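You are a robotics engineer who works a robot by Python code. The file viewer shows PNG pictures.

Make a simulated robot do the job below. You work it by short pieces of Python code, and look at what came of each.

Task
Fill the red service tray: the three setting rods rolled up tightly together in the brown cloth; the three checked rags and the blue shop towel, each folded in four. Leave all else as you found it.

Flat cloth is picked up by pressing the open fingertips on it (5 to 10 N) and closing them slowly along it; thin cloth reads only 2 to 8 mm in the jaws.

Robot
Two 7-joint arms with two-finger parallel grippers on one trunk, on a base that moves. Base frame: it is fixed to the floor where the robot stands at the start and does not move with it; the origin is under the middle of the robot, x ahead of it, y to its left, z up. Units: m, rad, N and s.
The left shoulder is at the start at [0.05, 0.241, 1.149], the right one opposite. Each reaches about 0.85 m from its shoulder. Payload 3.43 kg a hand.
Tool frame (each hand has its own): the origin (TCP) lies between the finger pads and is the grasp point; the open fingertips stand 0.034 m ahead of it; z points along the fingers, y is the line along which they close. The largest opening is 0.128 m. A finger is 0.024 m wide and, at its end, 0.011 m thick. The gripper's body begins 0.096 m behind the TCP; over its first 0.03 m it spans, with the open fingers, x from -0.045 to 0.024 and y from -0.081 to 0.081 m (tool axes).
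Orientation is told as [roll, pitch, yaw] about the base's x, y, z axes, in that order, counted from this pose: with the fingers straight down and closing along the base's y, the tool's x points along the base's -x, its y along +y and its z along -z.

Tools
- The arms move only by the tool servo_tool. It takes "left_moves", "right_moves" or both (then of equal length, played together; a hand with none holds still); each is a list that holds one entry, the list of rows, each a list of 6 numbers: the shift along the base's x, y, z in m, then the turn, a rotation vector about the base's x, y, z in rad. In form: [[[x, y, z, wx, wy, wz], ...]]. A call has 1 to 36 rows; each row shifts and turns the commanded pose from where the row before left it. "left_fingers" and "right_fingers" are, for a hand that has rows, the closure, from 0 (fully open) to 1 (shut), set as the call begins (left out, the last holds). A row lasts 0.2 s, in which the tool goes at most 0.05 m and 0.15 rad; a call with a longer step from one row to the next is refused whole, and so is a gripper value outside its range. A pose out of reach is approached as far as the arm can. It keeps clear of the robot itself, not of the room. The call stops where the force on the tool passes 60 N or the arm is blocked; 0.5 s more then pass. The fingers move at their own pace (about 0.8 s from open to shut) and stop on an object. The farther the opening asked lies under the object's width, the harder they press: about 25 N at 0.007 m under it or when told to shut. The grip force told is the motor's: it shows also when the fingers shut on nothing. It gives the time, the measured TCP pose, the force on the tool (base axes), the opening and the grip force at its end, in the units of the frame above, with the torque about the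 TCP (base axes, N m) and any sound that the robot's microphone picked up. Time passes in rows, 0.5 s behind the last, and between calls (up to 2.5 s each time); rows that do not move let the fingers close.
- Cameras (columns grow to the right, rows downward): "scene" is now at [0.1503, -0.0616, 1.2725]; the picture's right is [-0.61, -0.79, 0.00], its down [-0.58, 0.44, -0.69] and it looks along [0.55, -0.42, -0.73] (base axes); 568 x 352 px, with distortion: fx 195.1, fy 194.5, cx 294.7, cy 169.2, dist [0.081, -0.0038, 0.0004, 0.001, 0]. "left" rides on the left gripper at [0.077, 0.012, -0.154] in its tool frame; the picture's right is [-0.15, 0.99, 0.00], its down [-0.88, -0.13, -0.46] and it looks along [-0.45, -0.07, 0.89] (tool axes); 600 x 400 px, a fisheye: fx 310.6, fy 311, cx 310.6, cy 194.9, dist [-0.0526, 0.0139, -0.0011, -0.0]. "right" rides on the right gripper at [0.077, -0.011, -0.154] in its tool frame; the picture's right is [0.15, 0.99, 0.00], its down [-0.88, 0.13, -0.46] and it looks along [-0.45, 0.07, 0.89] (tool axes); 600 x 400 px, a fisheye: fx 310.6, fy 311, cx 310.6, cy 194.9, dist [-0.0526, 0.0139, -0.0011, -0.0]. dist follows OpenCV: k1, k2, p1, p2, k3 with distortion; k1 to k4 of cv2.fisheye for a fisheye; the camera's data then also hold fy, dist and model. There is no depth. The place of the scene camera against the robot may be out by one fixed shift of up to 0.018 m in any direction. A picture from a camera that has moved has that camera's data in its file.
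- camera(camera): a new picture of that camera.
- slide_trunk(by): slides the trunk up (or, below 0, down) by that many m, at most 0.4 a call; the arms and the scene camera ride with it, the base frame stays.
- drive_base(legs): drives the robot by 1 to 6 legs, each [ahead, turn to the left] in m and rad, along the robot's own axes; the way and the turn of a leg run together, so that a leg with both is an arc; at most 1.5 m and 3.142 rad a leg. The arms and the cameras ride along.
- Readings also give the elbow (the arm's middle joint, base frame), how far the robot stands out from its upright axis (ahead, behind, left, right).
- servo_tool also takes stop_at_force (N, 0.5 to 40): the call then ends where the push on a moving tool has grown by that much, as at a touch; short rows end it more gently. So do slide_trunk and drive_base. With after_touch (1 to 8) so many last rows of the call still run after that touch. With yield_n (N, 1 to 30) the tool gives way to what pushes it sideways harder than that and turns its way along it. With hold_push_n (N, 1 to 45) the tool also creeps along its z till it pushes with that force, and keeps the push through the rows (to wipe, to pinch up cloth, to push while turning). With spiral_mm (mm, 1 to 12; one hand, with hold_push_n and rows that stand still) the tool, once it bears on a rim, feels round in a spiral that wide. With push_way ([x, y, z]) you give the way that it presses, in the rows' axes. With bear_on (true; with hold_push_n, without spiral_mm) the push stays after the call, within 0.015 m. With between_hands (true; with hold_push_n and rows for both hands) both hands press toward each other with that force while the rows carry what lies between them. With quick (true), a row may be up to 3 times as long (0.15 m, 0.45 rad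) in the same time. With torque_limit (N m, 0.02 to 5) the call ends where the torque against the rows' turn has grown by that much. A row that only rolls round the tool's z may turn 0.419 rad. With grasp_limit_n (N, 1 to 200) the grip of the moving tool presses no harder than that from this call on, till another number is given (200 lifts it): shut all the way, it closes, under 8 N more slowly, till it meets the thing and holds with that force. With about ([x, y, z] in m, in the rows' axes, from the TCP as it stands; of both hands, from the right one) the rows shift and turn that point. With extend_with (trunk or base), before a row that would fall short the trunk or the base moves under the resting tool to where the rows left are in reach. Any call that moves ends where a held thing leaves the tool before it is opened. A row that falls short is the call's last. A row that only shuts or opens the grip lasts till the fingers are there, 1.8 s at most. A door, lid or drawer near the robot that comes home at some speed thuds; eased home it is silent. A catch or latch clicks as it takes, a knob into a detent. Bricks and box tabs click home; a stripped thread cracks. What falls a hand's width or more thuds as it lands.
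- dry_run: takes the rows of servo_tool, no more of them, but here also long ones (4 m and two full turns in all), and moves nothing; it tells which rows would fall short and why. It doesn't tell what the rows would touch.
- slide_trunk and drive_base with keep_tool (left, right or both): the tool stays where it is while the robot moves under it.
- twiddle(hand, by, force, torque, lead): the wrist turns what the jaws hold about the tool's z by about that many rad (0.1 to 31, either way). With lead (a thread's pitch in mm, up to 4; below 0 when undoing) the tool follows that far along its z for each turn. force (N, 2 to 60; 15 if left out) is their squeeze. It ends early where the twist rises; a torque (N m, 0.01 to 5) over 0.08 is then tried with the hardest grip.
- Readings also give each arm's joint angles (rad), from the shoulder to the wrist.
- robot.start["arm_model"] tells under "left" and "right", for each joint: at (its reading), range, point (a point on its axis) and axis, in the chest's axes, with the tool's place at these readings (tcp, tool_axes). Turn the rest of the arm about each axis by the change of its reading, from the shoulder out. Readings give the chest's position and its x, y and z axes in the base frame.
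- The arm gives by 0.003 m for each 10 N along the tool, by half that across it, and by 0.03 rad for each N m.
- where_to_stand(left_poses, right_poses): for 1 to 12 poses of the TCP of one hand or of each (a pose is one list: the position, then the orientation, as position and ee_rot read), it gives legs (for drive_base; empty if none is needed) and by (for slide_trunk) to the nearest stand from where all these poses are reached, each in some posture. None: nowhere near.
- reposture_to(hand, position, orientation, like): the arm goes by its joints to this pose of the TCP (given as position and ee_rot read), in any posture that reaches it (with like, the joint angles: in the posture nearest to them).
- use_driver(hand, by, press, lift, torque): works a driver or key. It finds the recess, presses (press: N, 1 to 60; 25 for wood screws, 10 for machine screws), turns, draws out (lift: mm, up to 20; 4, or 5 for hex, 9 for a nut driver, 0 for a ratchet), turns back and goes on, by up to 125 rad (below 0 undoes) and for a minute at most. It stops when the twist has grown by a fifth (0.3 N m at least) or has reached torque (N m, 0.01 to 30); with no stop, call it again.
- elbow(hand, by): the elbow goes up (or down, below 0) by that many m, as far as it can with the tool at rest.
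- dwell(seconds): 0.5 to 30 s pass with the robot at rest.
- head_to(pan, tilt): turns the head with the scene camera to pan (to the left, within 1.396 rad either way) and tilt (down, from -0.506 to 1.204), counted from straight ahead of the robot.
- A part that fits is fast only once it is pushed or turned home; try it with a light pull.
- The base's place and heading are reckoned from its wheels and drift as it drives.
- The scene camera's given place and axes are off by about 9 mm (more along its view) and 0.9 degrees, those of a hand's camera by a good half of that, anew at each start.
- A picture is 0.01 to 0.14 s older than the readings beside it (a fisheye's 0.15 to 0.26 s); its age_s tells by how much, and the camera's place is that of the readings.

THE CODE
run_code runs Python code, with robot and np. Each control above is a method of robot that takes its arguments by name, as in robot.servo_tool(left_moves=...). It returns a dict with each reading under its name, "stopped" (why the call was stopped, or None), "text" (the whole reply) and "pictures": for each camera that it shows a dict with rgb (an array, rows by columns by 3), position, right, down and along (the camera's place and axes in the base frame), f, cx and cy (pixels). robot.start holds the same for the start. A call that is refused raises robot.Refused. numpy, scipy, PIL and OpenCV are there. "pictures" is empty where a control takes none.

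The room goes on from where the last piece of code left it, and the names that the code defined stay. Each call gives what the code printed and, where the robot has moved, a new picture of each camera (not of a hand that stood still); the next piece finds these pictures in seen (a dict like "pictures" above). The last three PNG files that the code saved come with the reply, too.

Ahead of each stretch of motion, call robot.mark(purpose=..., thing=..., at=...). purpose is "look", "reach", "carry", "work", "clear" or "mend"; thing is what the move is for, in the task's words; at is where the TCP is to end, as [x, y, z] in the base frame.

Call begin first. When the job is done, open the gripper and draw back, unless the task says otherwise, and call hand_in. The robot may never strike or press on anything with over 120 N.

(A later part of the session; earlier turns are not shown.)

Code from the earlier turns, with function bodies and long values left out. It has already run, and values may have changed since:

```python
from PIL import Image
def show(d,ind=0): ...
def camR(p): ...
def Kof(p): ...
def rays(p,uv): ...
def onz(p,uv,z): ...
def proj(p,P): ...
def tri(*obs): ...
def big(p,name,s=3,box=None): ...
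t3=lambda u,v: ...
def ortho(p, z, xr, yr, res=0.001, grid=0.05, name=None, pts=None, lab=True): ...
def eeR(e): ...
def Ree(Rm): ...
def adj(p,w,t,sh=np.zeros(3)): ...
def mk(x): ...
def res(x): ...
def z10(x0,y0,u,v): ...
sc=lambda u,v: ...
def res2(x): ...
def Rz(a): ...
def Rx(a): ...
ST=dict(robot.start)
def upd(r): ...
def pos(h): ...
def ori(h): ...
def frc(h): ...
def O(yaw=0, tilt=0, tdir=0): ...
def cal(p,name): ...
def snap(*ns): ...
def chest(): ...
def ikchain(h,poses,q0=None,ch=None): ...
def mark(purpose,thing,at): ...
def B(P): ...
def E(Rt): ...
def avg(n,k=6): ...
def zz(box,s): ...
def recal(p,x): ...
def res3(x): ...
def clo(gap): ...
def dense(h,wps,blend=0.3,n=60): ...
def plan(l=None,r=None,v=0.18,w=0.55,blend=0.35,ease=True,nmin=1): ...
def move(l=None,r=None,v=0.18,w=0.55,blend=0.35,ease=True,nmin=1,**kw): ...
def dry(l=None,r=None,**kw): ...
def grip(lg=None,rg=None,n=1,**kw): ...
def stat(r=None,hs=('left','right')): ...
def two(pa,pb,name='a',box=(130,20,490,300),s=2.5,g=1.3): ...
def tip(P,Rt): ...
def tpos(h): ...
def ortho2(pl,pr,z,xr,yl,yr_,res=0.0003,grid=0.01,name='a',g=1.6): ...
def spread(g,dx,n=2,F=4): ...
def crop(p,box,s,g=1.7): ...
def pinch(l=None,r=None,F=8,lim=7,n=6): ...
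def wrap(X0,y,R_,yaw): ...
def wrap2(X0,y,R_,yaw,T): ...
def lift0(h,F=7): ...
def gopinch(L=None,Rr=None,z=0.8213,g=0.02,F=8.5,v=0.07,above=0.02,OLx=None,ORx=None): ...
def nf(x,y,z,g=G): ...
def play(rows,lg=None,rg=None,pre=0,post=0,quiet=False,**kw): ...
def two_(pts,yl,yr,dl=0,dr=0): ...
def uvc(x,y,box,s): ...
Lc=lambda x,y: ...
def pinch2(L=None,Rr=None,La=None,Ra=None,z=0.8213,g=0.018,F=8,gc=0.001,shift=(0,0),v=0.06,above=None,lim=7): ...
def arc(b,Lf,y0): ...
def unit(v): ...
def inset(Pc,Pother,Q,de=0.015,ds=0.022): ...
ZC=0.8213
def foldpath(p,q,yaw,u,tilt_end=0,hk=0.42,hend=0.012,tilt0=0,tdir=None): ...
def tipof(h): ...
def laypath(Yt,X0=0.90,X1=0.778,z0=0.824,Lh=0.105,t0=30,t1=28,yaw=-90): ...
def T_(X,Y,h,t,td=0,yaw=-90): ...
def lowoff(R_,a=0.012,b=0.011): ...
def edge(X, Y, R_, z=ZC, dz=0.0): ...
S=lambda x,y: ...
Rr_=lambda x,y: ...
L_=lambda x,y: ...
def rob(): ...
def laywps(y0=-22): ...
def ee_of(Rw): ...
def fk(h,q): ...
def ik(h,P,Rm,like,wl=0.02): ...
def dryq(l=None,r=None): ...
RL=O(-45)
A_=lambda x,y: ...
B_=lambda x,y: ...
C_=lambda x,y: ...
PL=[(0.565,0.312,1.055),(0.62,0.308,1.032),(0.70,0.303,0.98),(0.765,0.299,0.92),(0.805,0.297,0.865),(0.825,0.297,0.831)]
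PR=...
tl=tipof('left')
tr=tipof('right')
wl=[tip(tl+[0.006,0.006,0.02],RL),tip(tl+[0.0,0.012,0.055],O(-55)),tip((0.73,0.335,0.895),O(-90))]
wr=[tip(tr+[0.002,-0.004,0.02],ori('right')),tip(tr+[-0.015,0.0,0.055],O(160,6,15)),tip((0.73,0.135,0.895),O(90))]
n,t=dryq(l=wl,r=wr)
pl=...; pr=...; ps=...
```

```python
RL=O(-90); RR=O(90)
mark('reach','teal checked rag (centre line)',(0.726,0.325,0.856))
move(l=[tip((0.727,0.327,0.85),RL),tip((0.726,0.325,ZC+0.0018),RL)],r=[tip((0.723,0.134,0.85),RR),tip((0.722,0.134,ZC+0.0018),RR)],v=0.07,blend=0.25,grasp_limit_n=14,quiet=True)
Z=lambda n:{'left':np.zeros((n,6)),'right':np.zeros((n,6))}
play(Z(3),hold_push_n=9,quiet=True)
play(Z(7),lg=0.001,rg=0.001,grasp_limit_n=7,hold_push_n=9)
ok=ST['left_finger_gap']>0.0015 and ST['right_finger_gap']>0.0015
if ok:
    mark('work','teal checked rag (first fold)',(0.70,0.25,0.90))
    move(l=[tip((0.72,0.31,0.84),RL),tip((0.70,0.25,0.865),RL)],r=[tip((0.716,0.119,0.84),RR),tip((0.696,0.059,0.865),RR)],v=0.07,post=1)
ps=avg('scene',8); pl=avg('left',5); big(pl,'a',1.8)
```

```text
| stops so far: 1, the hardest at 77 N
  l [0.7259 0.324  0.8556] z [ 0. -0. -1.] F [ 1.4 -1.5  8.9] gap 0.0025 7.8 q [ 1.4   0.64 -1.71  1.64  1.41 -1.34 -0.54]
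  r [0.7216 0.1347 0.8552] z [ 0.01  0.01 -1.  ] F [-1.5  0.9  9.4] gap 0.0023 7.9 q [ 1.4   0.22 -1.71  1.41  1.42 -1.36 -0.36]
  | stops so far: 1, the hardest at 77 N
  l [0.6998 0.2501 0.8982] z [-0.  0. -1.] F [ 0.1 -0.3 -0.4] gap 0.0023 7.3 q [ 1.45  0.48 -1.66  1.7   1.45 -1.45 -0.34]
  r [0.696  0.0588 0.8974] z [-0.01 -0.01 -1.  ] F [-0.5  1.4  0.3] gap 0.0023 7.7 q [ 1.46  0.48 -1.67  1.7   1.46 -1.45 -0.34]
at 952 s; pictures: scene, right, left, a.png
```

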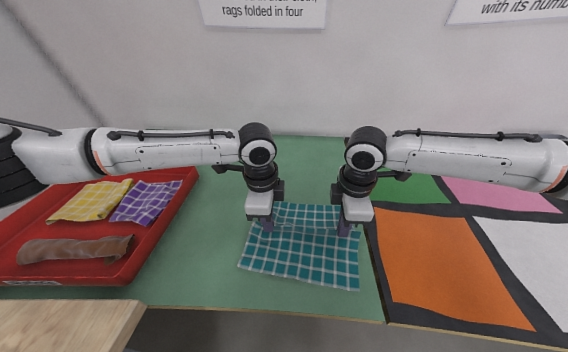

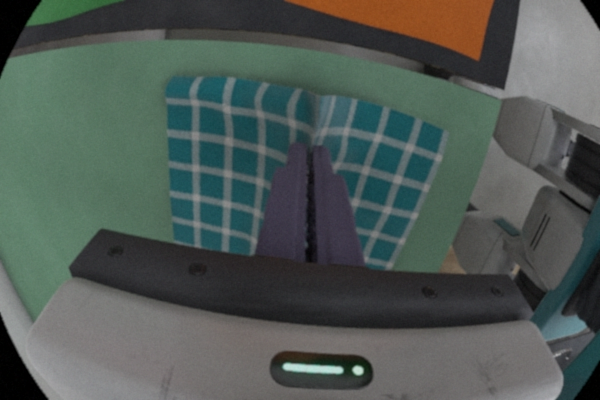

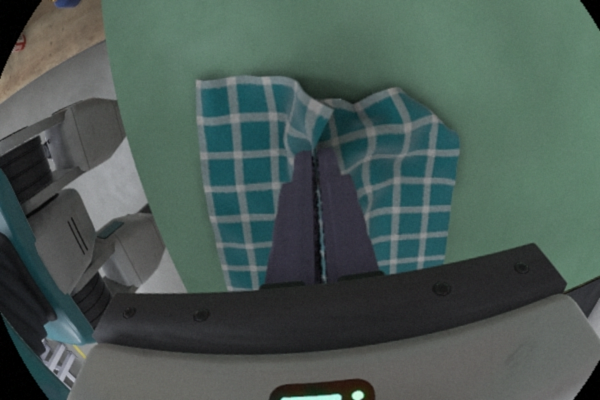

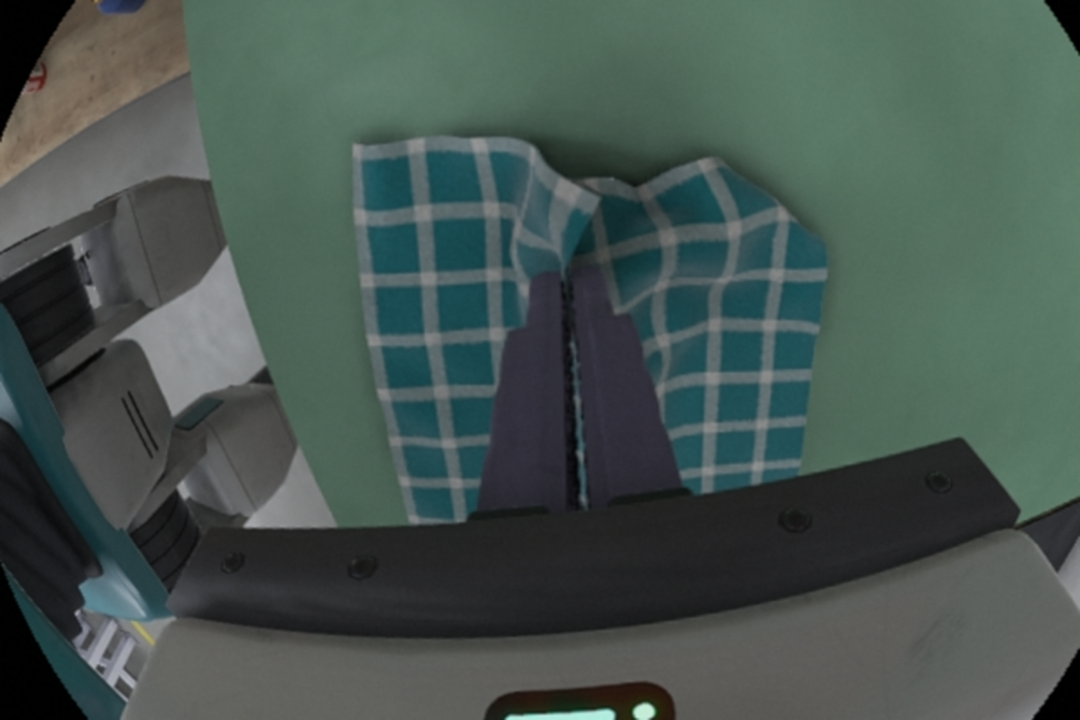

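```python
P=[(0.665,0.235,0.905),(0.615,0.235,0.955),(0.575,0.26,1.0),(0.555,0.29,1.005)]
wl=[tip(p,RL) for p in P]; wr=[tip((p[0]-0.002,p[1]-0.191,p[2]),RR) for p in P]
n,t=dryq(l=wl,r=wr); print(n,t)
if 'every row' in t:
    mark('work','teal checked rag (first fold)',wl[-1][0])
    move(l=wl,r=wr,v=0.10,lg=0.0,rg=0.0,grasp_limit_n=9,post=3)
    ps=avg('scene',4); pl=avg('left',4); pr=avg('right',4)
    big(ps,'a',3,(130,150,430,352)); Image.fromarray(np.hstack([crop(pl,(200,20,430,250),2.6,1.4),crop(pr,(200,20,430,250),2.6,1.4)])).save('b.png')
```

```text
5 every row is in reach
  | stops so far: 1, the hardest at 77 N
  l [0.5552 0.2901 1.0387] z [-0.  0. -1.] F [ 1.8 -1.   0.9] gap 0.0023 7.1 q [ 1.71  0.73 -1.45  2.31  1.79 -1.66  0.03]
  r [0.5536 0.0983 1.0389] z [-0.  0. -1.] F [0.6 0.  0.1] gap 0.0023 7.8 q [ 1.74  0.44 -1.48  2.17  1.78 -1.62  0.16]
at 956 s; pictures: scene, right, left, a.png, b.png
```

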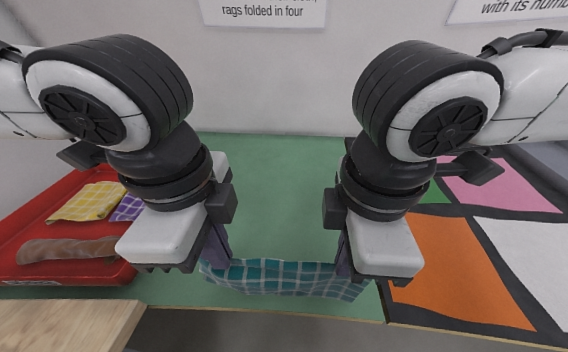

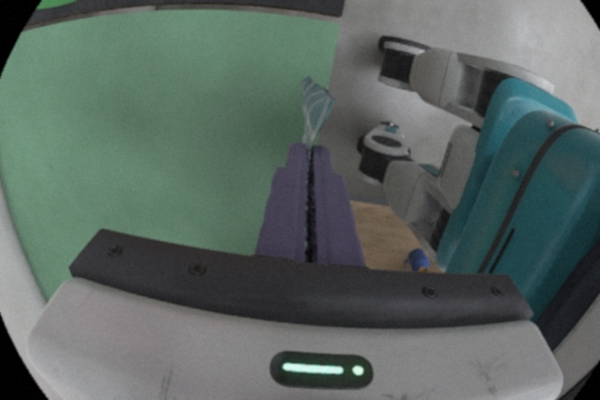

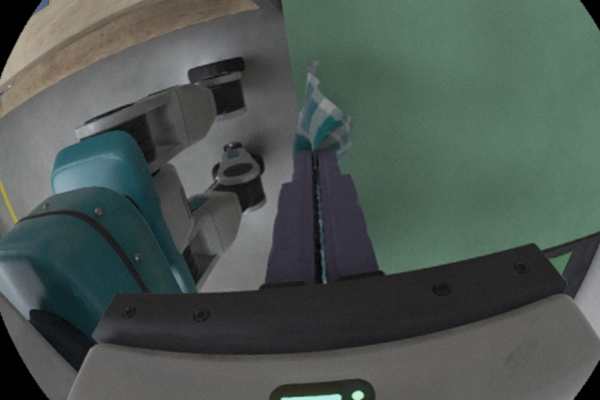

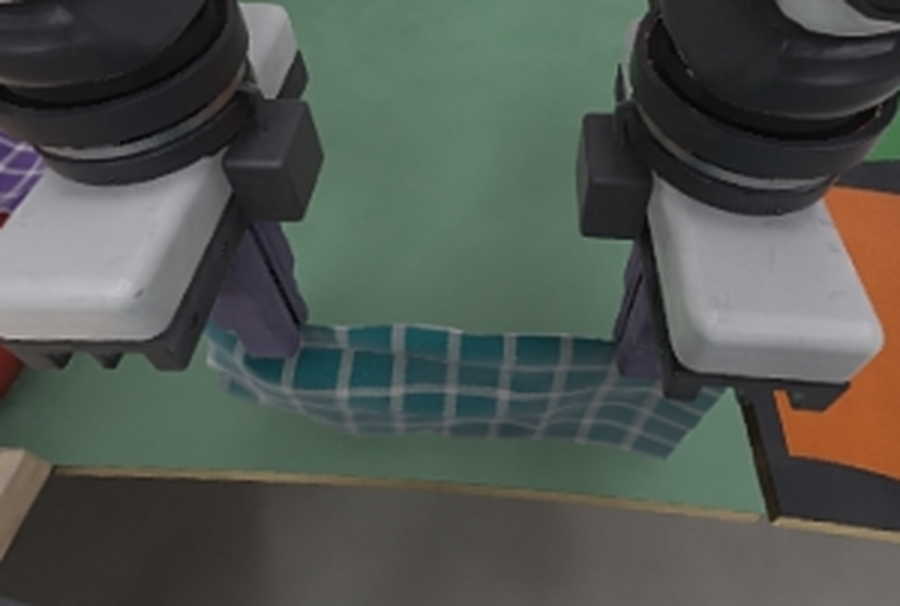

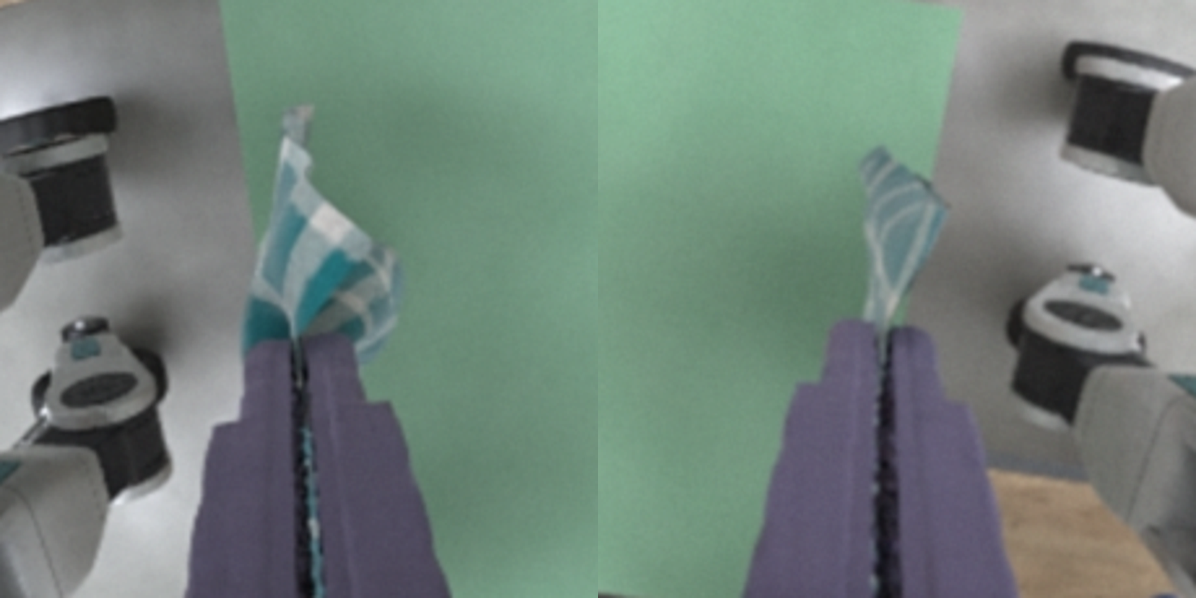

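```python
ps=avg('scene',10); pl=avg('left',10)
Image.fromarray(crop(pl,(270,45,380,175),8,1.5)).save('a.png'); Image.fromarray(crop(ps,(190,245,390,315),6,1.9)).save('b.png')
```

```text
at 956 s; pictures: a.png, b.png
```

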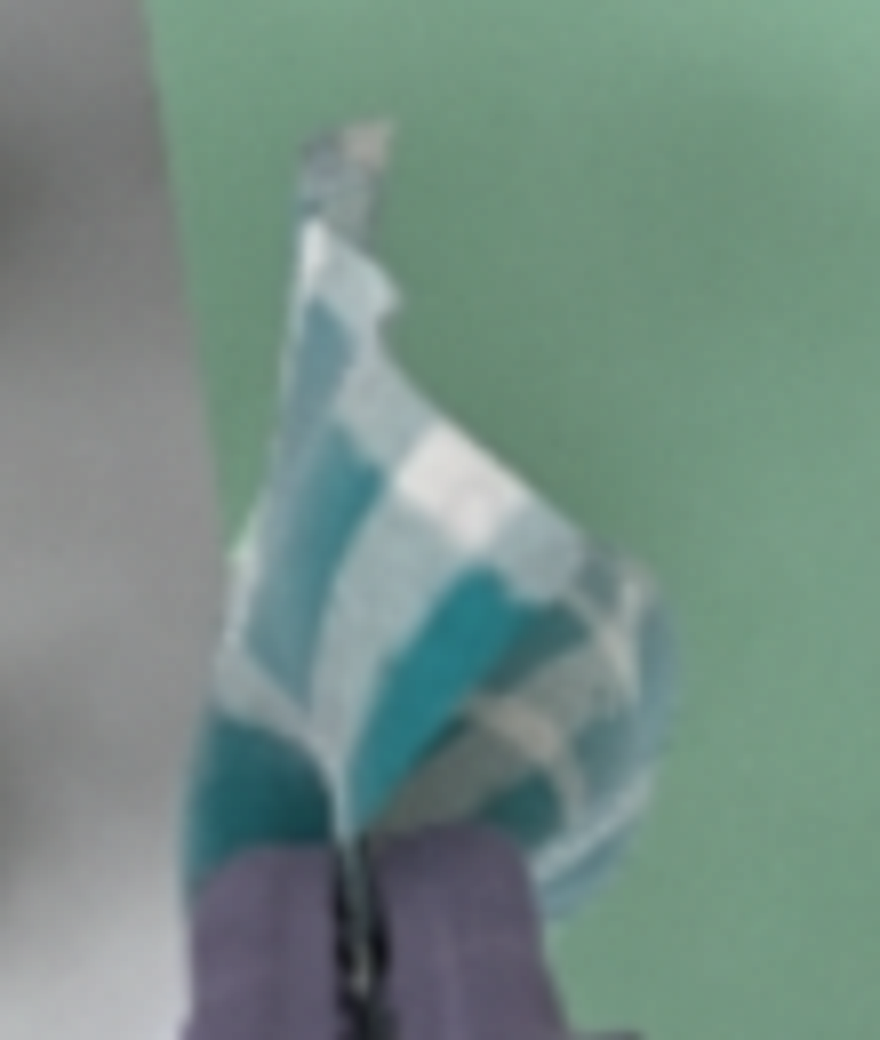

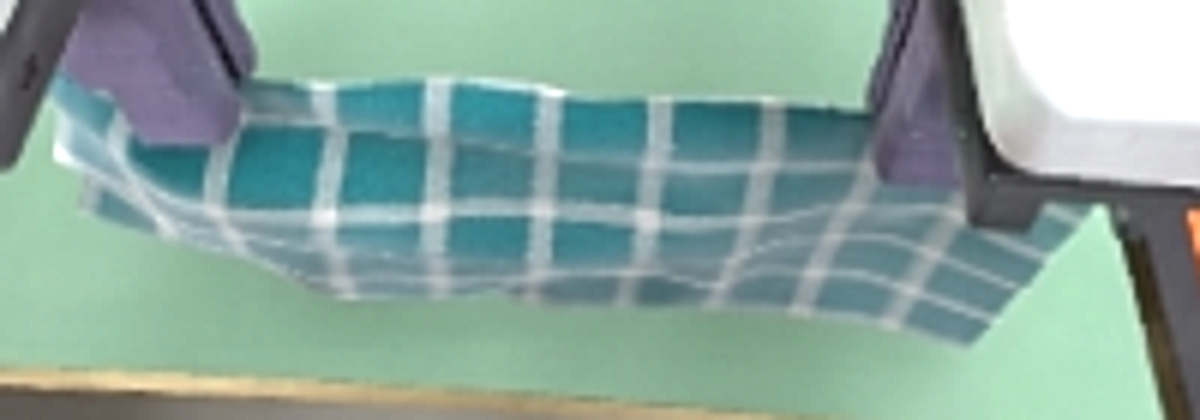

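```python
P=[(0.53,0.305,0.975,0),(0.53,0.31,0.935,0),(0.585,0.315,0.918,2),(0.645,0.315,0.895,6),(0.69,0.315,0.865,11),(0.715,0.315,0.834,15)]
wl=[tip(p[:3],O(-90,p[3],180)) for p in P]; wr=[tip((p[0],p[1]-0.191,p[2]),O(90,p[3],180)) for p in P]
n,t=dryq(l=wl,r=wr); print(n,t)
if 'every row' in t:
    mark('work','teal checked rag (first fold)',wl[-1][0])
    move(l=wl,r=wr,v=0.09,blend=0.4,post=1)
    ps=avg('scene',8); pl=avg('left',4); pr=avg('right',4)
    ortho(ps,0.824,(0.52,0.80),(0.04,0.40),0.0004,0.02,'a'); ortho2(pl,pr,0.824,(0.54,0.78),(0.22,0.40),(0.04,0.22),0.0003,0.02,'b',1.4)
```

```text
7 every row is in reach
  | stops so far: 1, the hardest at 77 N
  l [0.7237 0.3156 0.8667] z [-0.26 -0.01 -0.97] F [ 0.1 -0.3  1.2] gap 0.0023 7.5 q [ 1.38  0.5  -1.63  1.34  1.64 -1.55 -0.73]
  r [0.7232 0.1242 0.8668] z [-0.26  0.   -0.97] F [-1.1  0.   0.5] gap 0.0023 7.8 q [ 1.4   0.14 -1.69  1.11  1.7  -1.52 -0.62]
at 960 s; pictures: scene, right, left, a.png, b.png
```

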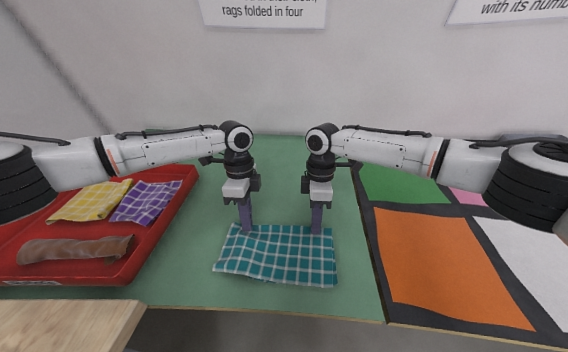

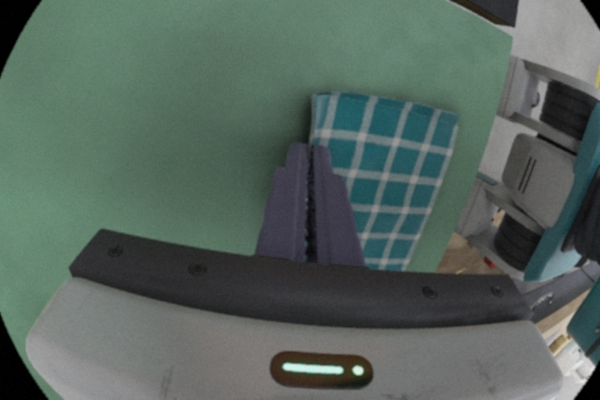

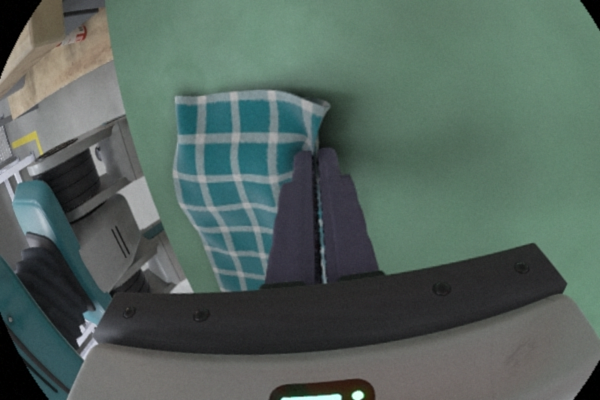

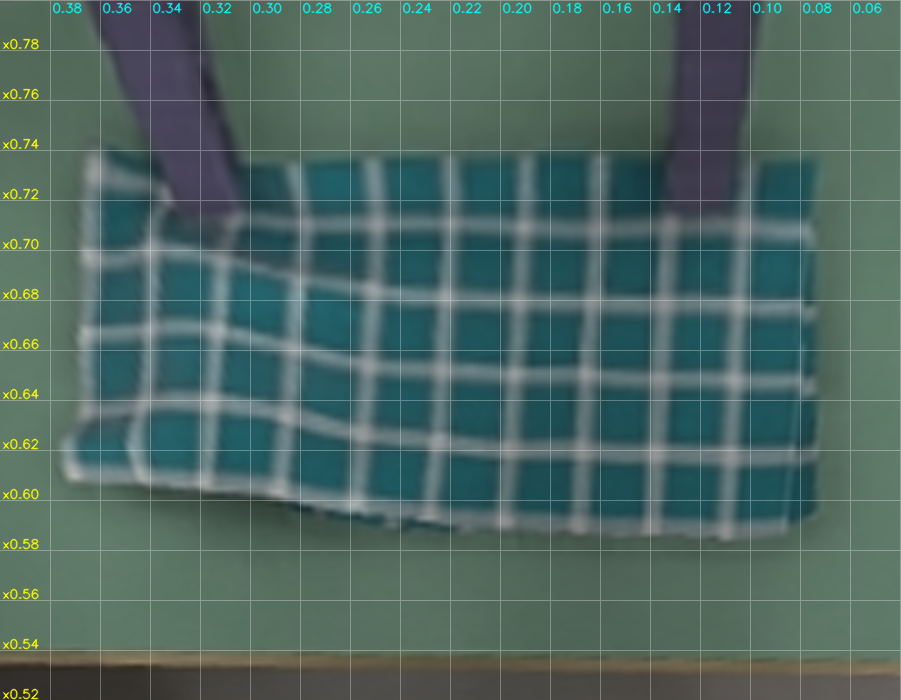

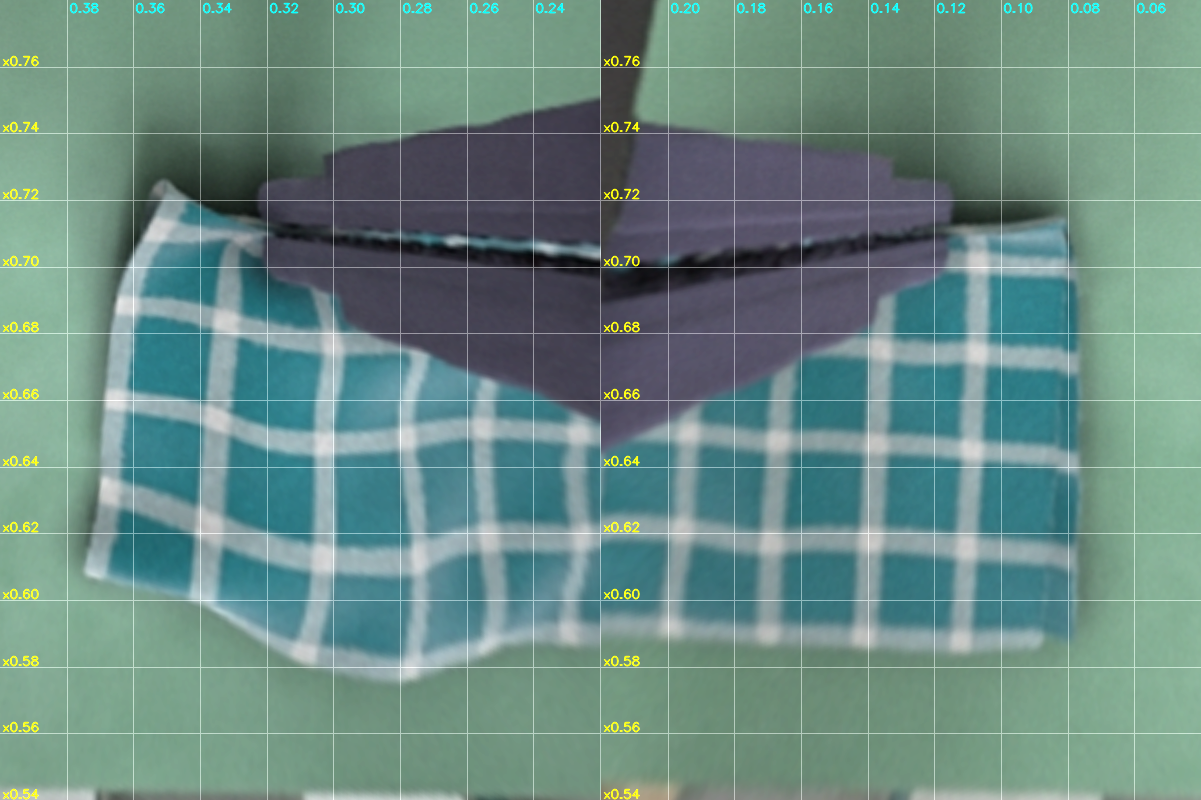

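```python
tl=tipof('left'); tr=tipof('right')
wl=[tip(tl+[0.012,0,0.008],ori('left')),tip(tl+[0.03,0.005,0.035],ori('left')),tip((0.72,0.38,0.90),O(-75,12,-70)),tip((0.635,0.385,0.875),O(-55,42,-55))]
wr=[tip(tr+[0.012,0,0.008],ori('right')),tip(tr+[0.03,0,0.035],ori('right')),tip((0.70,0.15,0.91),O(90,8,120)),tip((0.64,0.17,0.91),O(90,15,90))]
n,t=dryq(l=wl,r=wr); print(n,t)
if 'every row' in t:
    mark('mend','teal checked rag (corner curled in)',wl[-1][0])
    move(l=wl,r=wr,v=0.11,w=0.6,lg=0.028,rg=0.028,grasp_limit_n=200,pre=2,post=1)
    ps=avg('scene',12); pl=avg('left',8); pr=avg('right',4)
    Image.fromarray(crop(pl,(150,40,480,260),3.6,1.5)).save('a.png'); Image.fromarray(crop(ps,(195,210,295,300),10,1.6)).save('b.png')
```

```text
9 every row is in reach
  | stops so far: 1, the hardest at 77 N
  l [0.6218 0.4039 0.9001] z [ 0.38 -0.54 -0.75] F [1.  0.1 2.2] gap 0.0283 0.0 q [ 1.11  1.57 -1.64  2.26  1.51 -0.47 -0.41]
  r [0.6406 0.1613 0.9422] z [-0.01  0.26 -0.97] F [-0.6  1.  -0.3] gap 0.0283 0.1 q [ 1.5   0.42 -1.61  1.88  1.52 -1.26 -0.12]
at 964 s; pictures: scene, right, left, a.png, b.png
```

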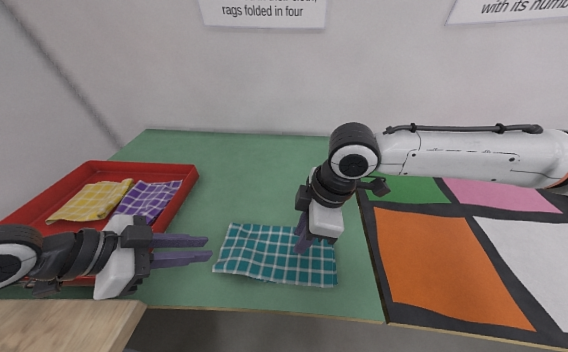

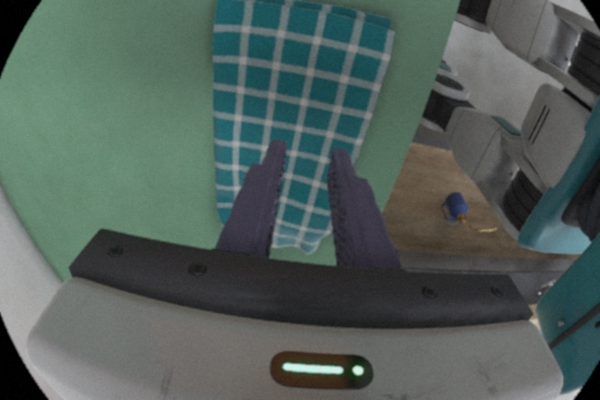

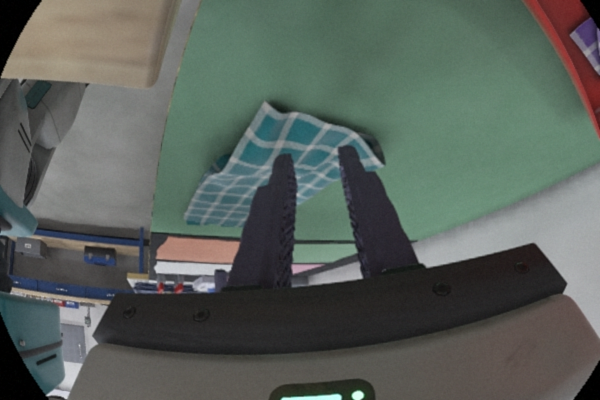

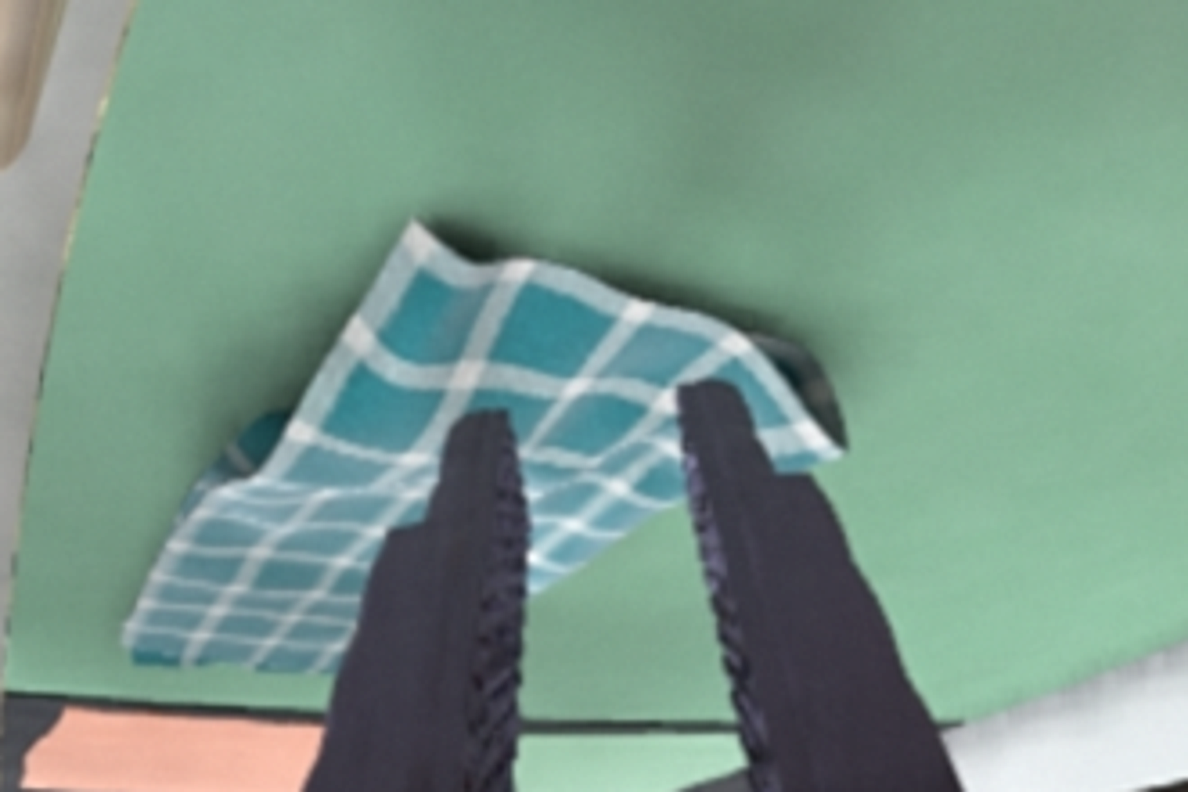

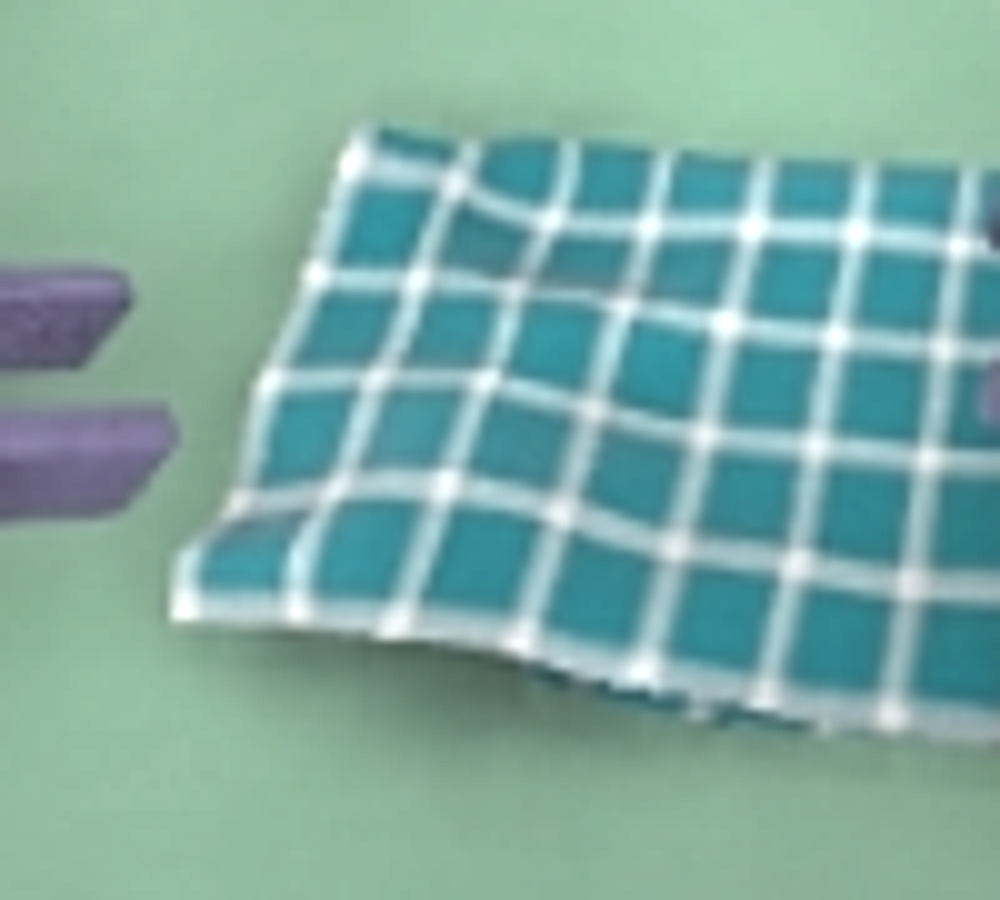

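```python
Rc=O(-135)
wl=[tip((0.645,0.375,0.885),O(-85,18,-60)),tip((0.630,0.352,0.865),O(-128,2,-60)),tip((0.629,0.351,0.845),Rc),tip((0.629,0.351,ZC+0.002),Rc)]
wr=[tip((0.62,0.16,0.91),O(90,18,90))]*4
n,t=dryq(l=wl,r=wr); print(n,t)
if 'every row' in t:
    mark('mend','teal checked rag (corner curled in)',wl[-1][0])
    move(l=wl,r=wr,v=0.08,w=0.6,blend=0.3,lg=0.034,rg=0.0,grasp_limit_n=14,quiet=True)
    play({'left':np.zeros((3,6))},hold_push_n=8,quiet=True)
    play({'left':np.zeros((7,6))},lg=0.001,grasp_limit_n=6,hold_push_n=8)
    pl=avg('left',4); big(pl,'a',1.8)
```

```text
12 every row is in reach
  | stops so far: 1, the hardest at 77 N
  l [0.6296 0.3505 0.8569] z [ 0. -0. -1.] F [ 1.7 -0.4  8.6] gap 0.0023 12.8 q [ 1.31  0.87 -1.67  2.05  1.28 -1.39 -1.14]
at 973 s; pictures: scene, right, left, a.png
```

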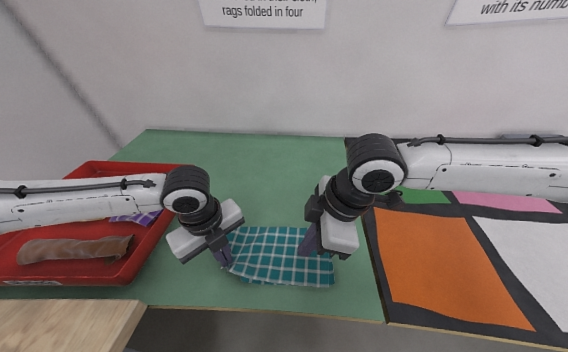

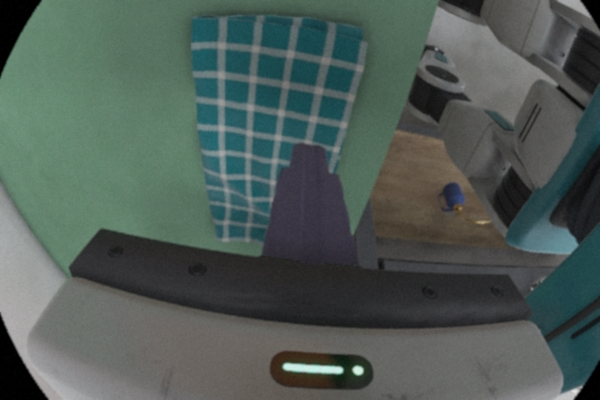

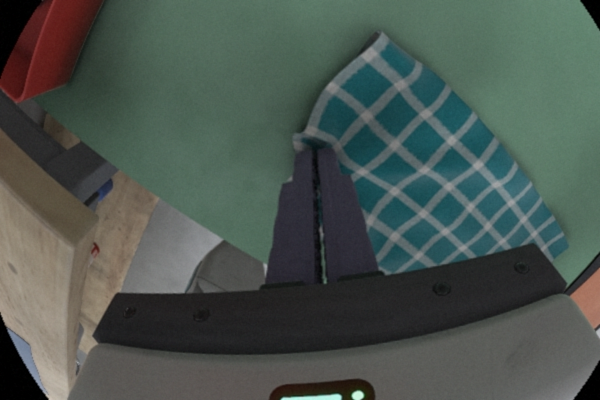

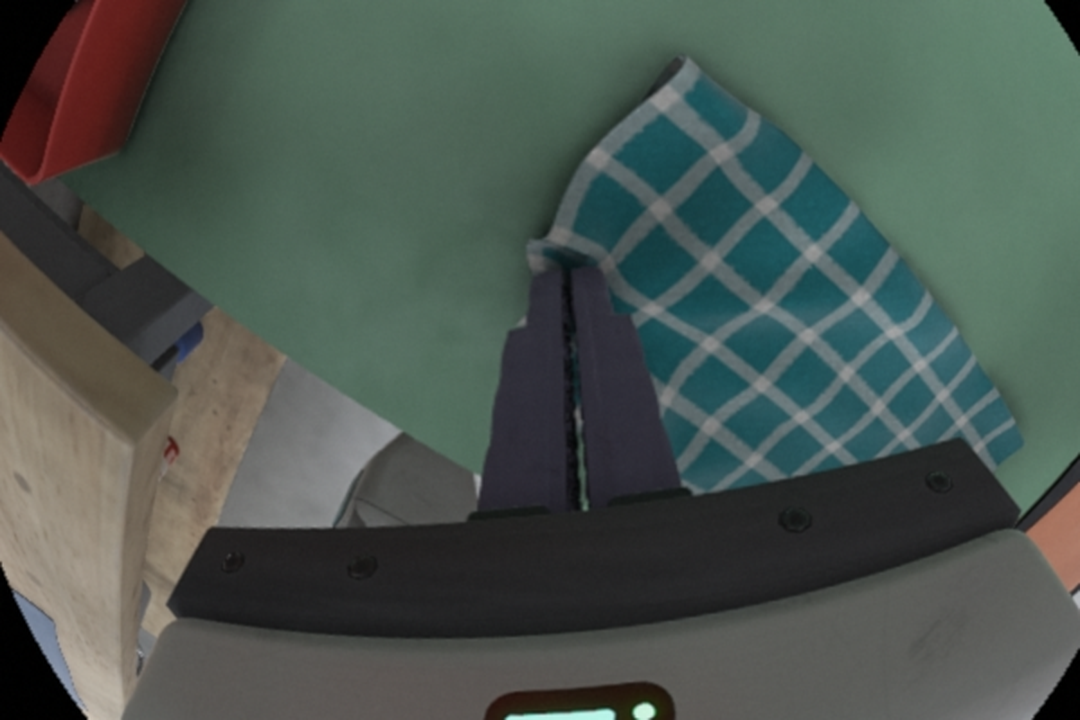

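```python
PP0=tipof('left').copy()
wl=[tip((0.64,0.346,0.86),Rc),tip((0.675,0.335,0.895),Rc),tip((0.725,0.315,0.908),Rc),tip((0.745,0.305,0.903),Rc)]
n,t=dryq(l=wl); print(n,t)
if 'every row' in t:
    mark('mend','teal checked rag (corner curled in)',wl[-1][0])
    move(l=wl,v=0.07,lg=0.002,grasp_limit_n=6,post=2)
    ps=avg('scene',12); pl=avg('left',4); pr=avg('right',6)
    ortho(ps,0.825,(0.54,0.80),(0.14,0.42),0.0003,0.02,'a'); Image.fromarray(crop(pr,(170,100,430,280),4,1.5)).save('b.png')
```

```text
4 every row is in reach
  | stops so far: 1, the hardest at 77 N
  l [0.7446 0.3059 0.9356] z [-0. -0. -1.] F [-0.3 -0.3  0.4] gap 0.0021 12.7 q [ 1.48  0.59 -1.56  1.6   1.49 -1.54 -1.34]
at 976 s; pictures: scene, left, a.png, b.png
```

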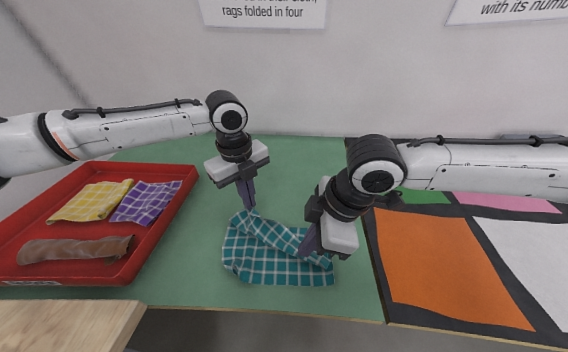

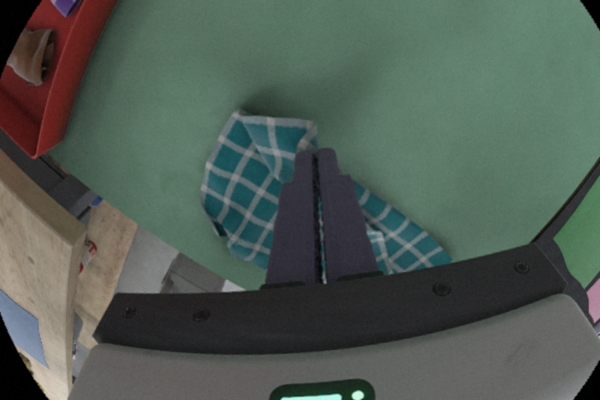

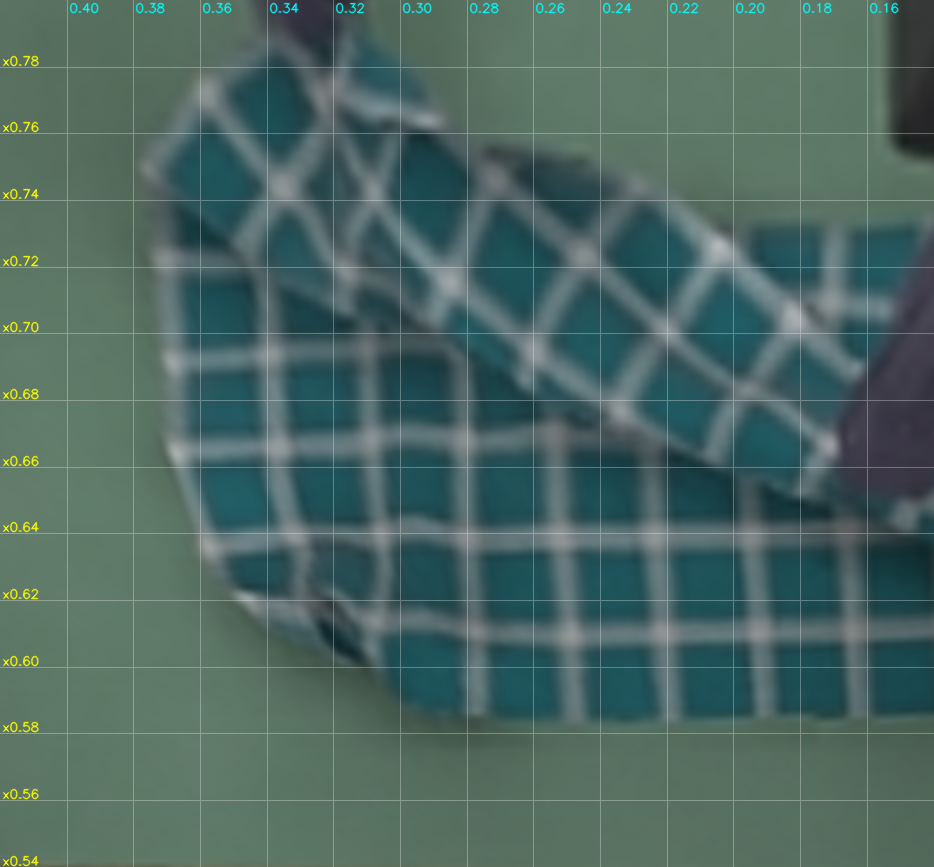

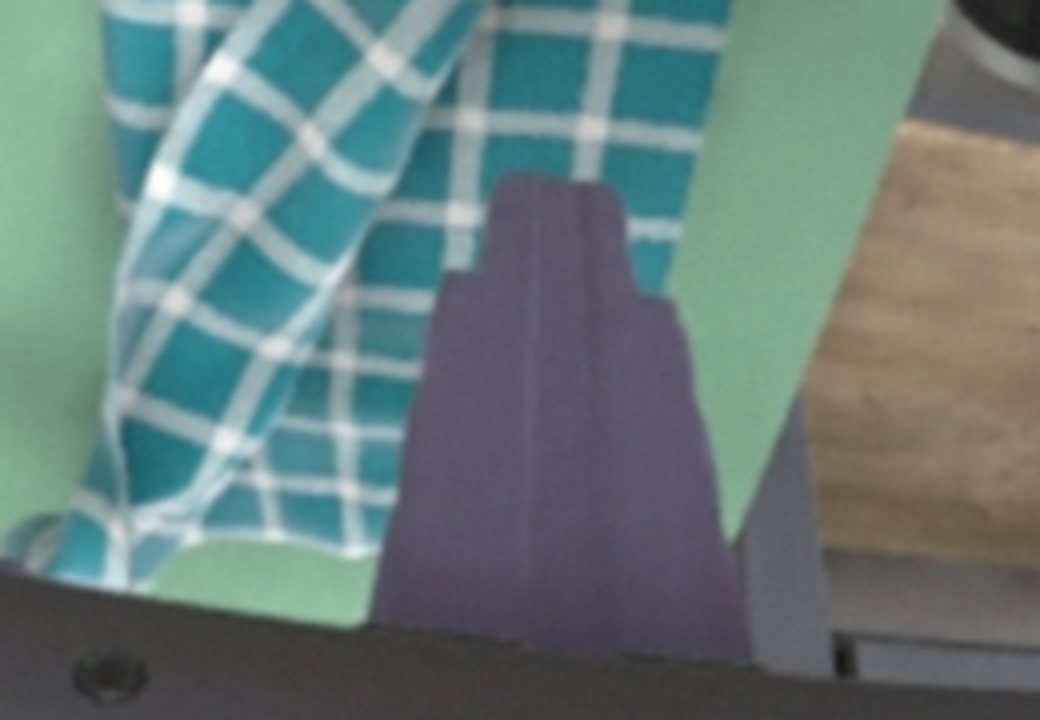

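```python
im=ortho(pr,0.825,(0.55,0.78),(0.05,0.33),0.0003,0.02); Image.fromarray(np.clip(im*1.4,0,255).astype(np.uint8)).save('a.png')
Image.fromarray(crop(pl,(180,90,340,280),5,1.5)).save('b.png')
```

```text
at 976 s; pictures: a.png, b.png
```

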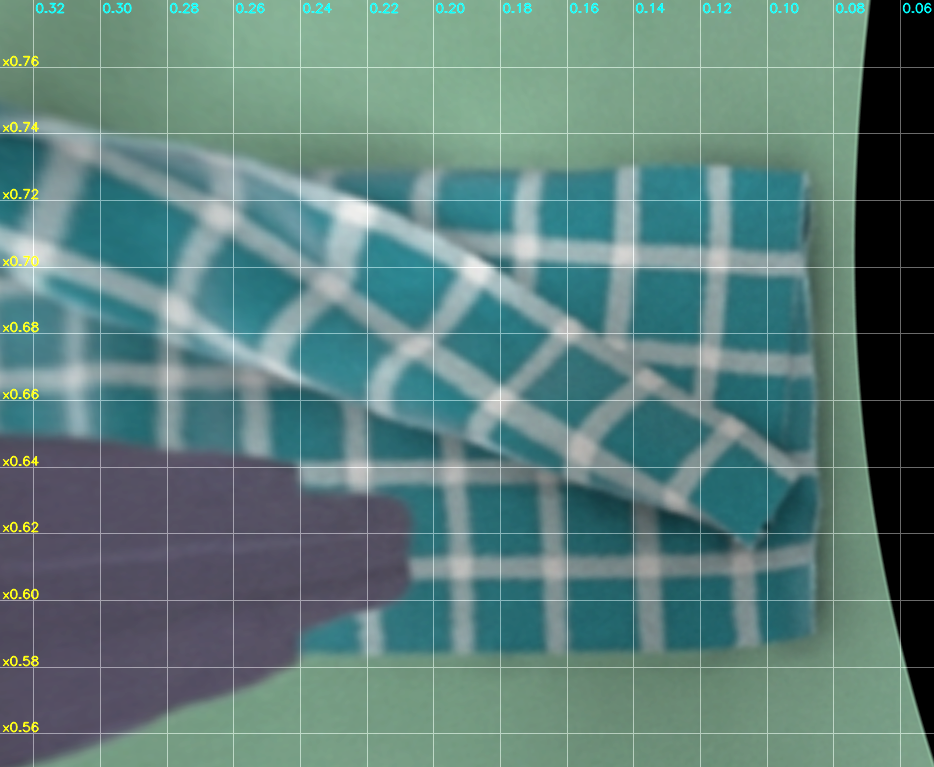

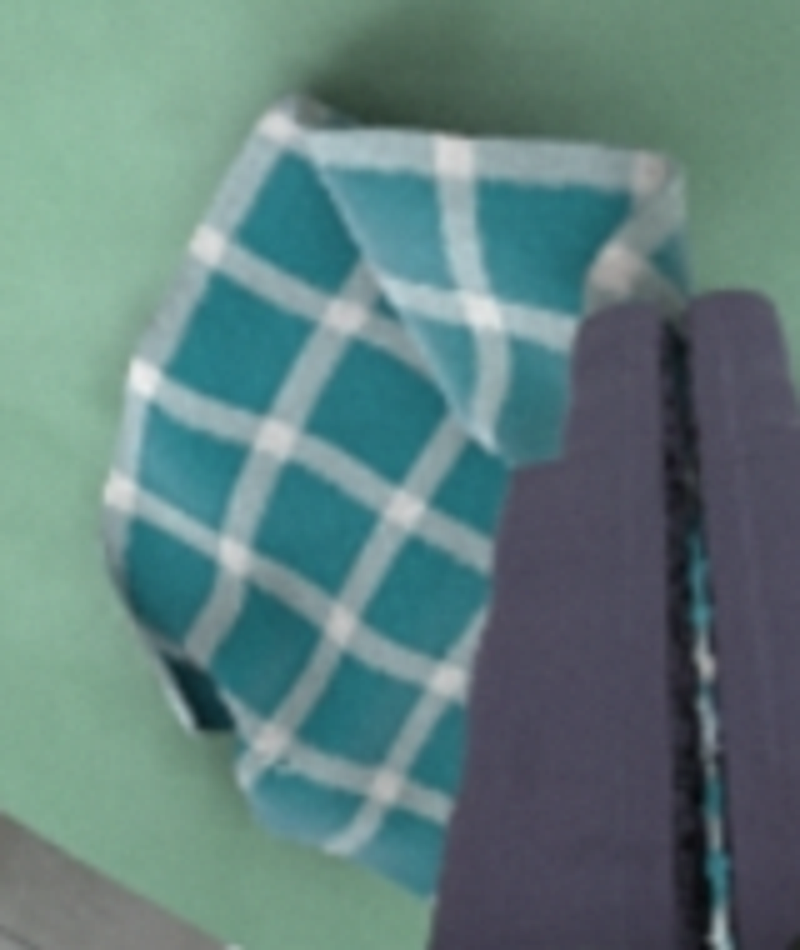

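```python
wl=[tip((0.70,0.325,0.90),Rc),tip((0.65,0.342,0.878),Rc),tip((0.618,0.346,0.853),Rc),tip((0.620,0.343,0.838),Rc)]
mark('mend','teal checked rag (top corner back)',wl[-1][0])
move(l=wl,v=0.08,post=2)
ps=avg('scene',10); pl=avg('left',4); pr=avg('right',4)
ortho(ps,0.825,(0.54,0.78),(0.05,0.42),0.0004,0.02,'a')
im=ortho(pr,0.825,(0.55,0.78),(0.05,0.33),0.0004,0.02); Image.fromarray(np.clip(im*1.4,0,255).astype(np.uint8)).save('b.png')
```

```text
| stops so far: 1, the hardest at 77 N
  l [0.6207 0.3428 0.8722] z [-0. -0. -1.] F [ 1.2 -0.7  1. ] gap 0.0021 12.6 q [ 1.34  0.87 -1.65  2.09  1.31 -1.43 -1.09]
at 979 s; pictures: scene, left, a.png, b.png
```

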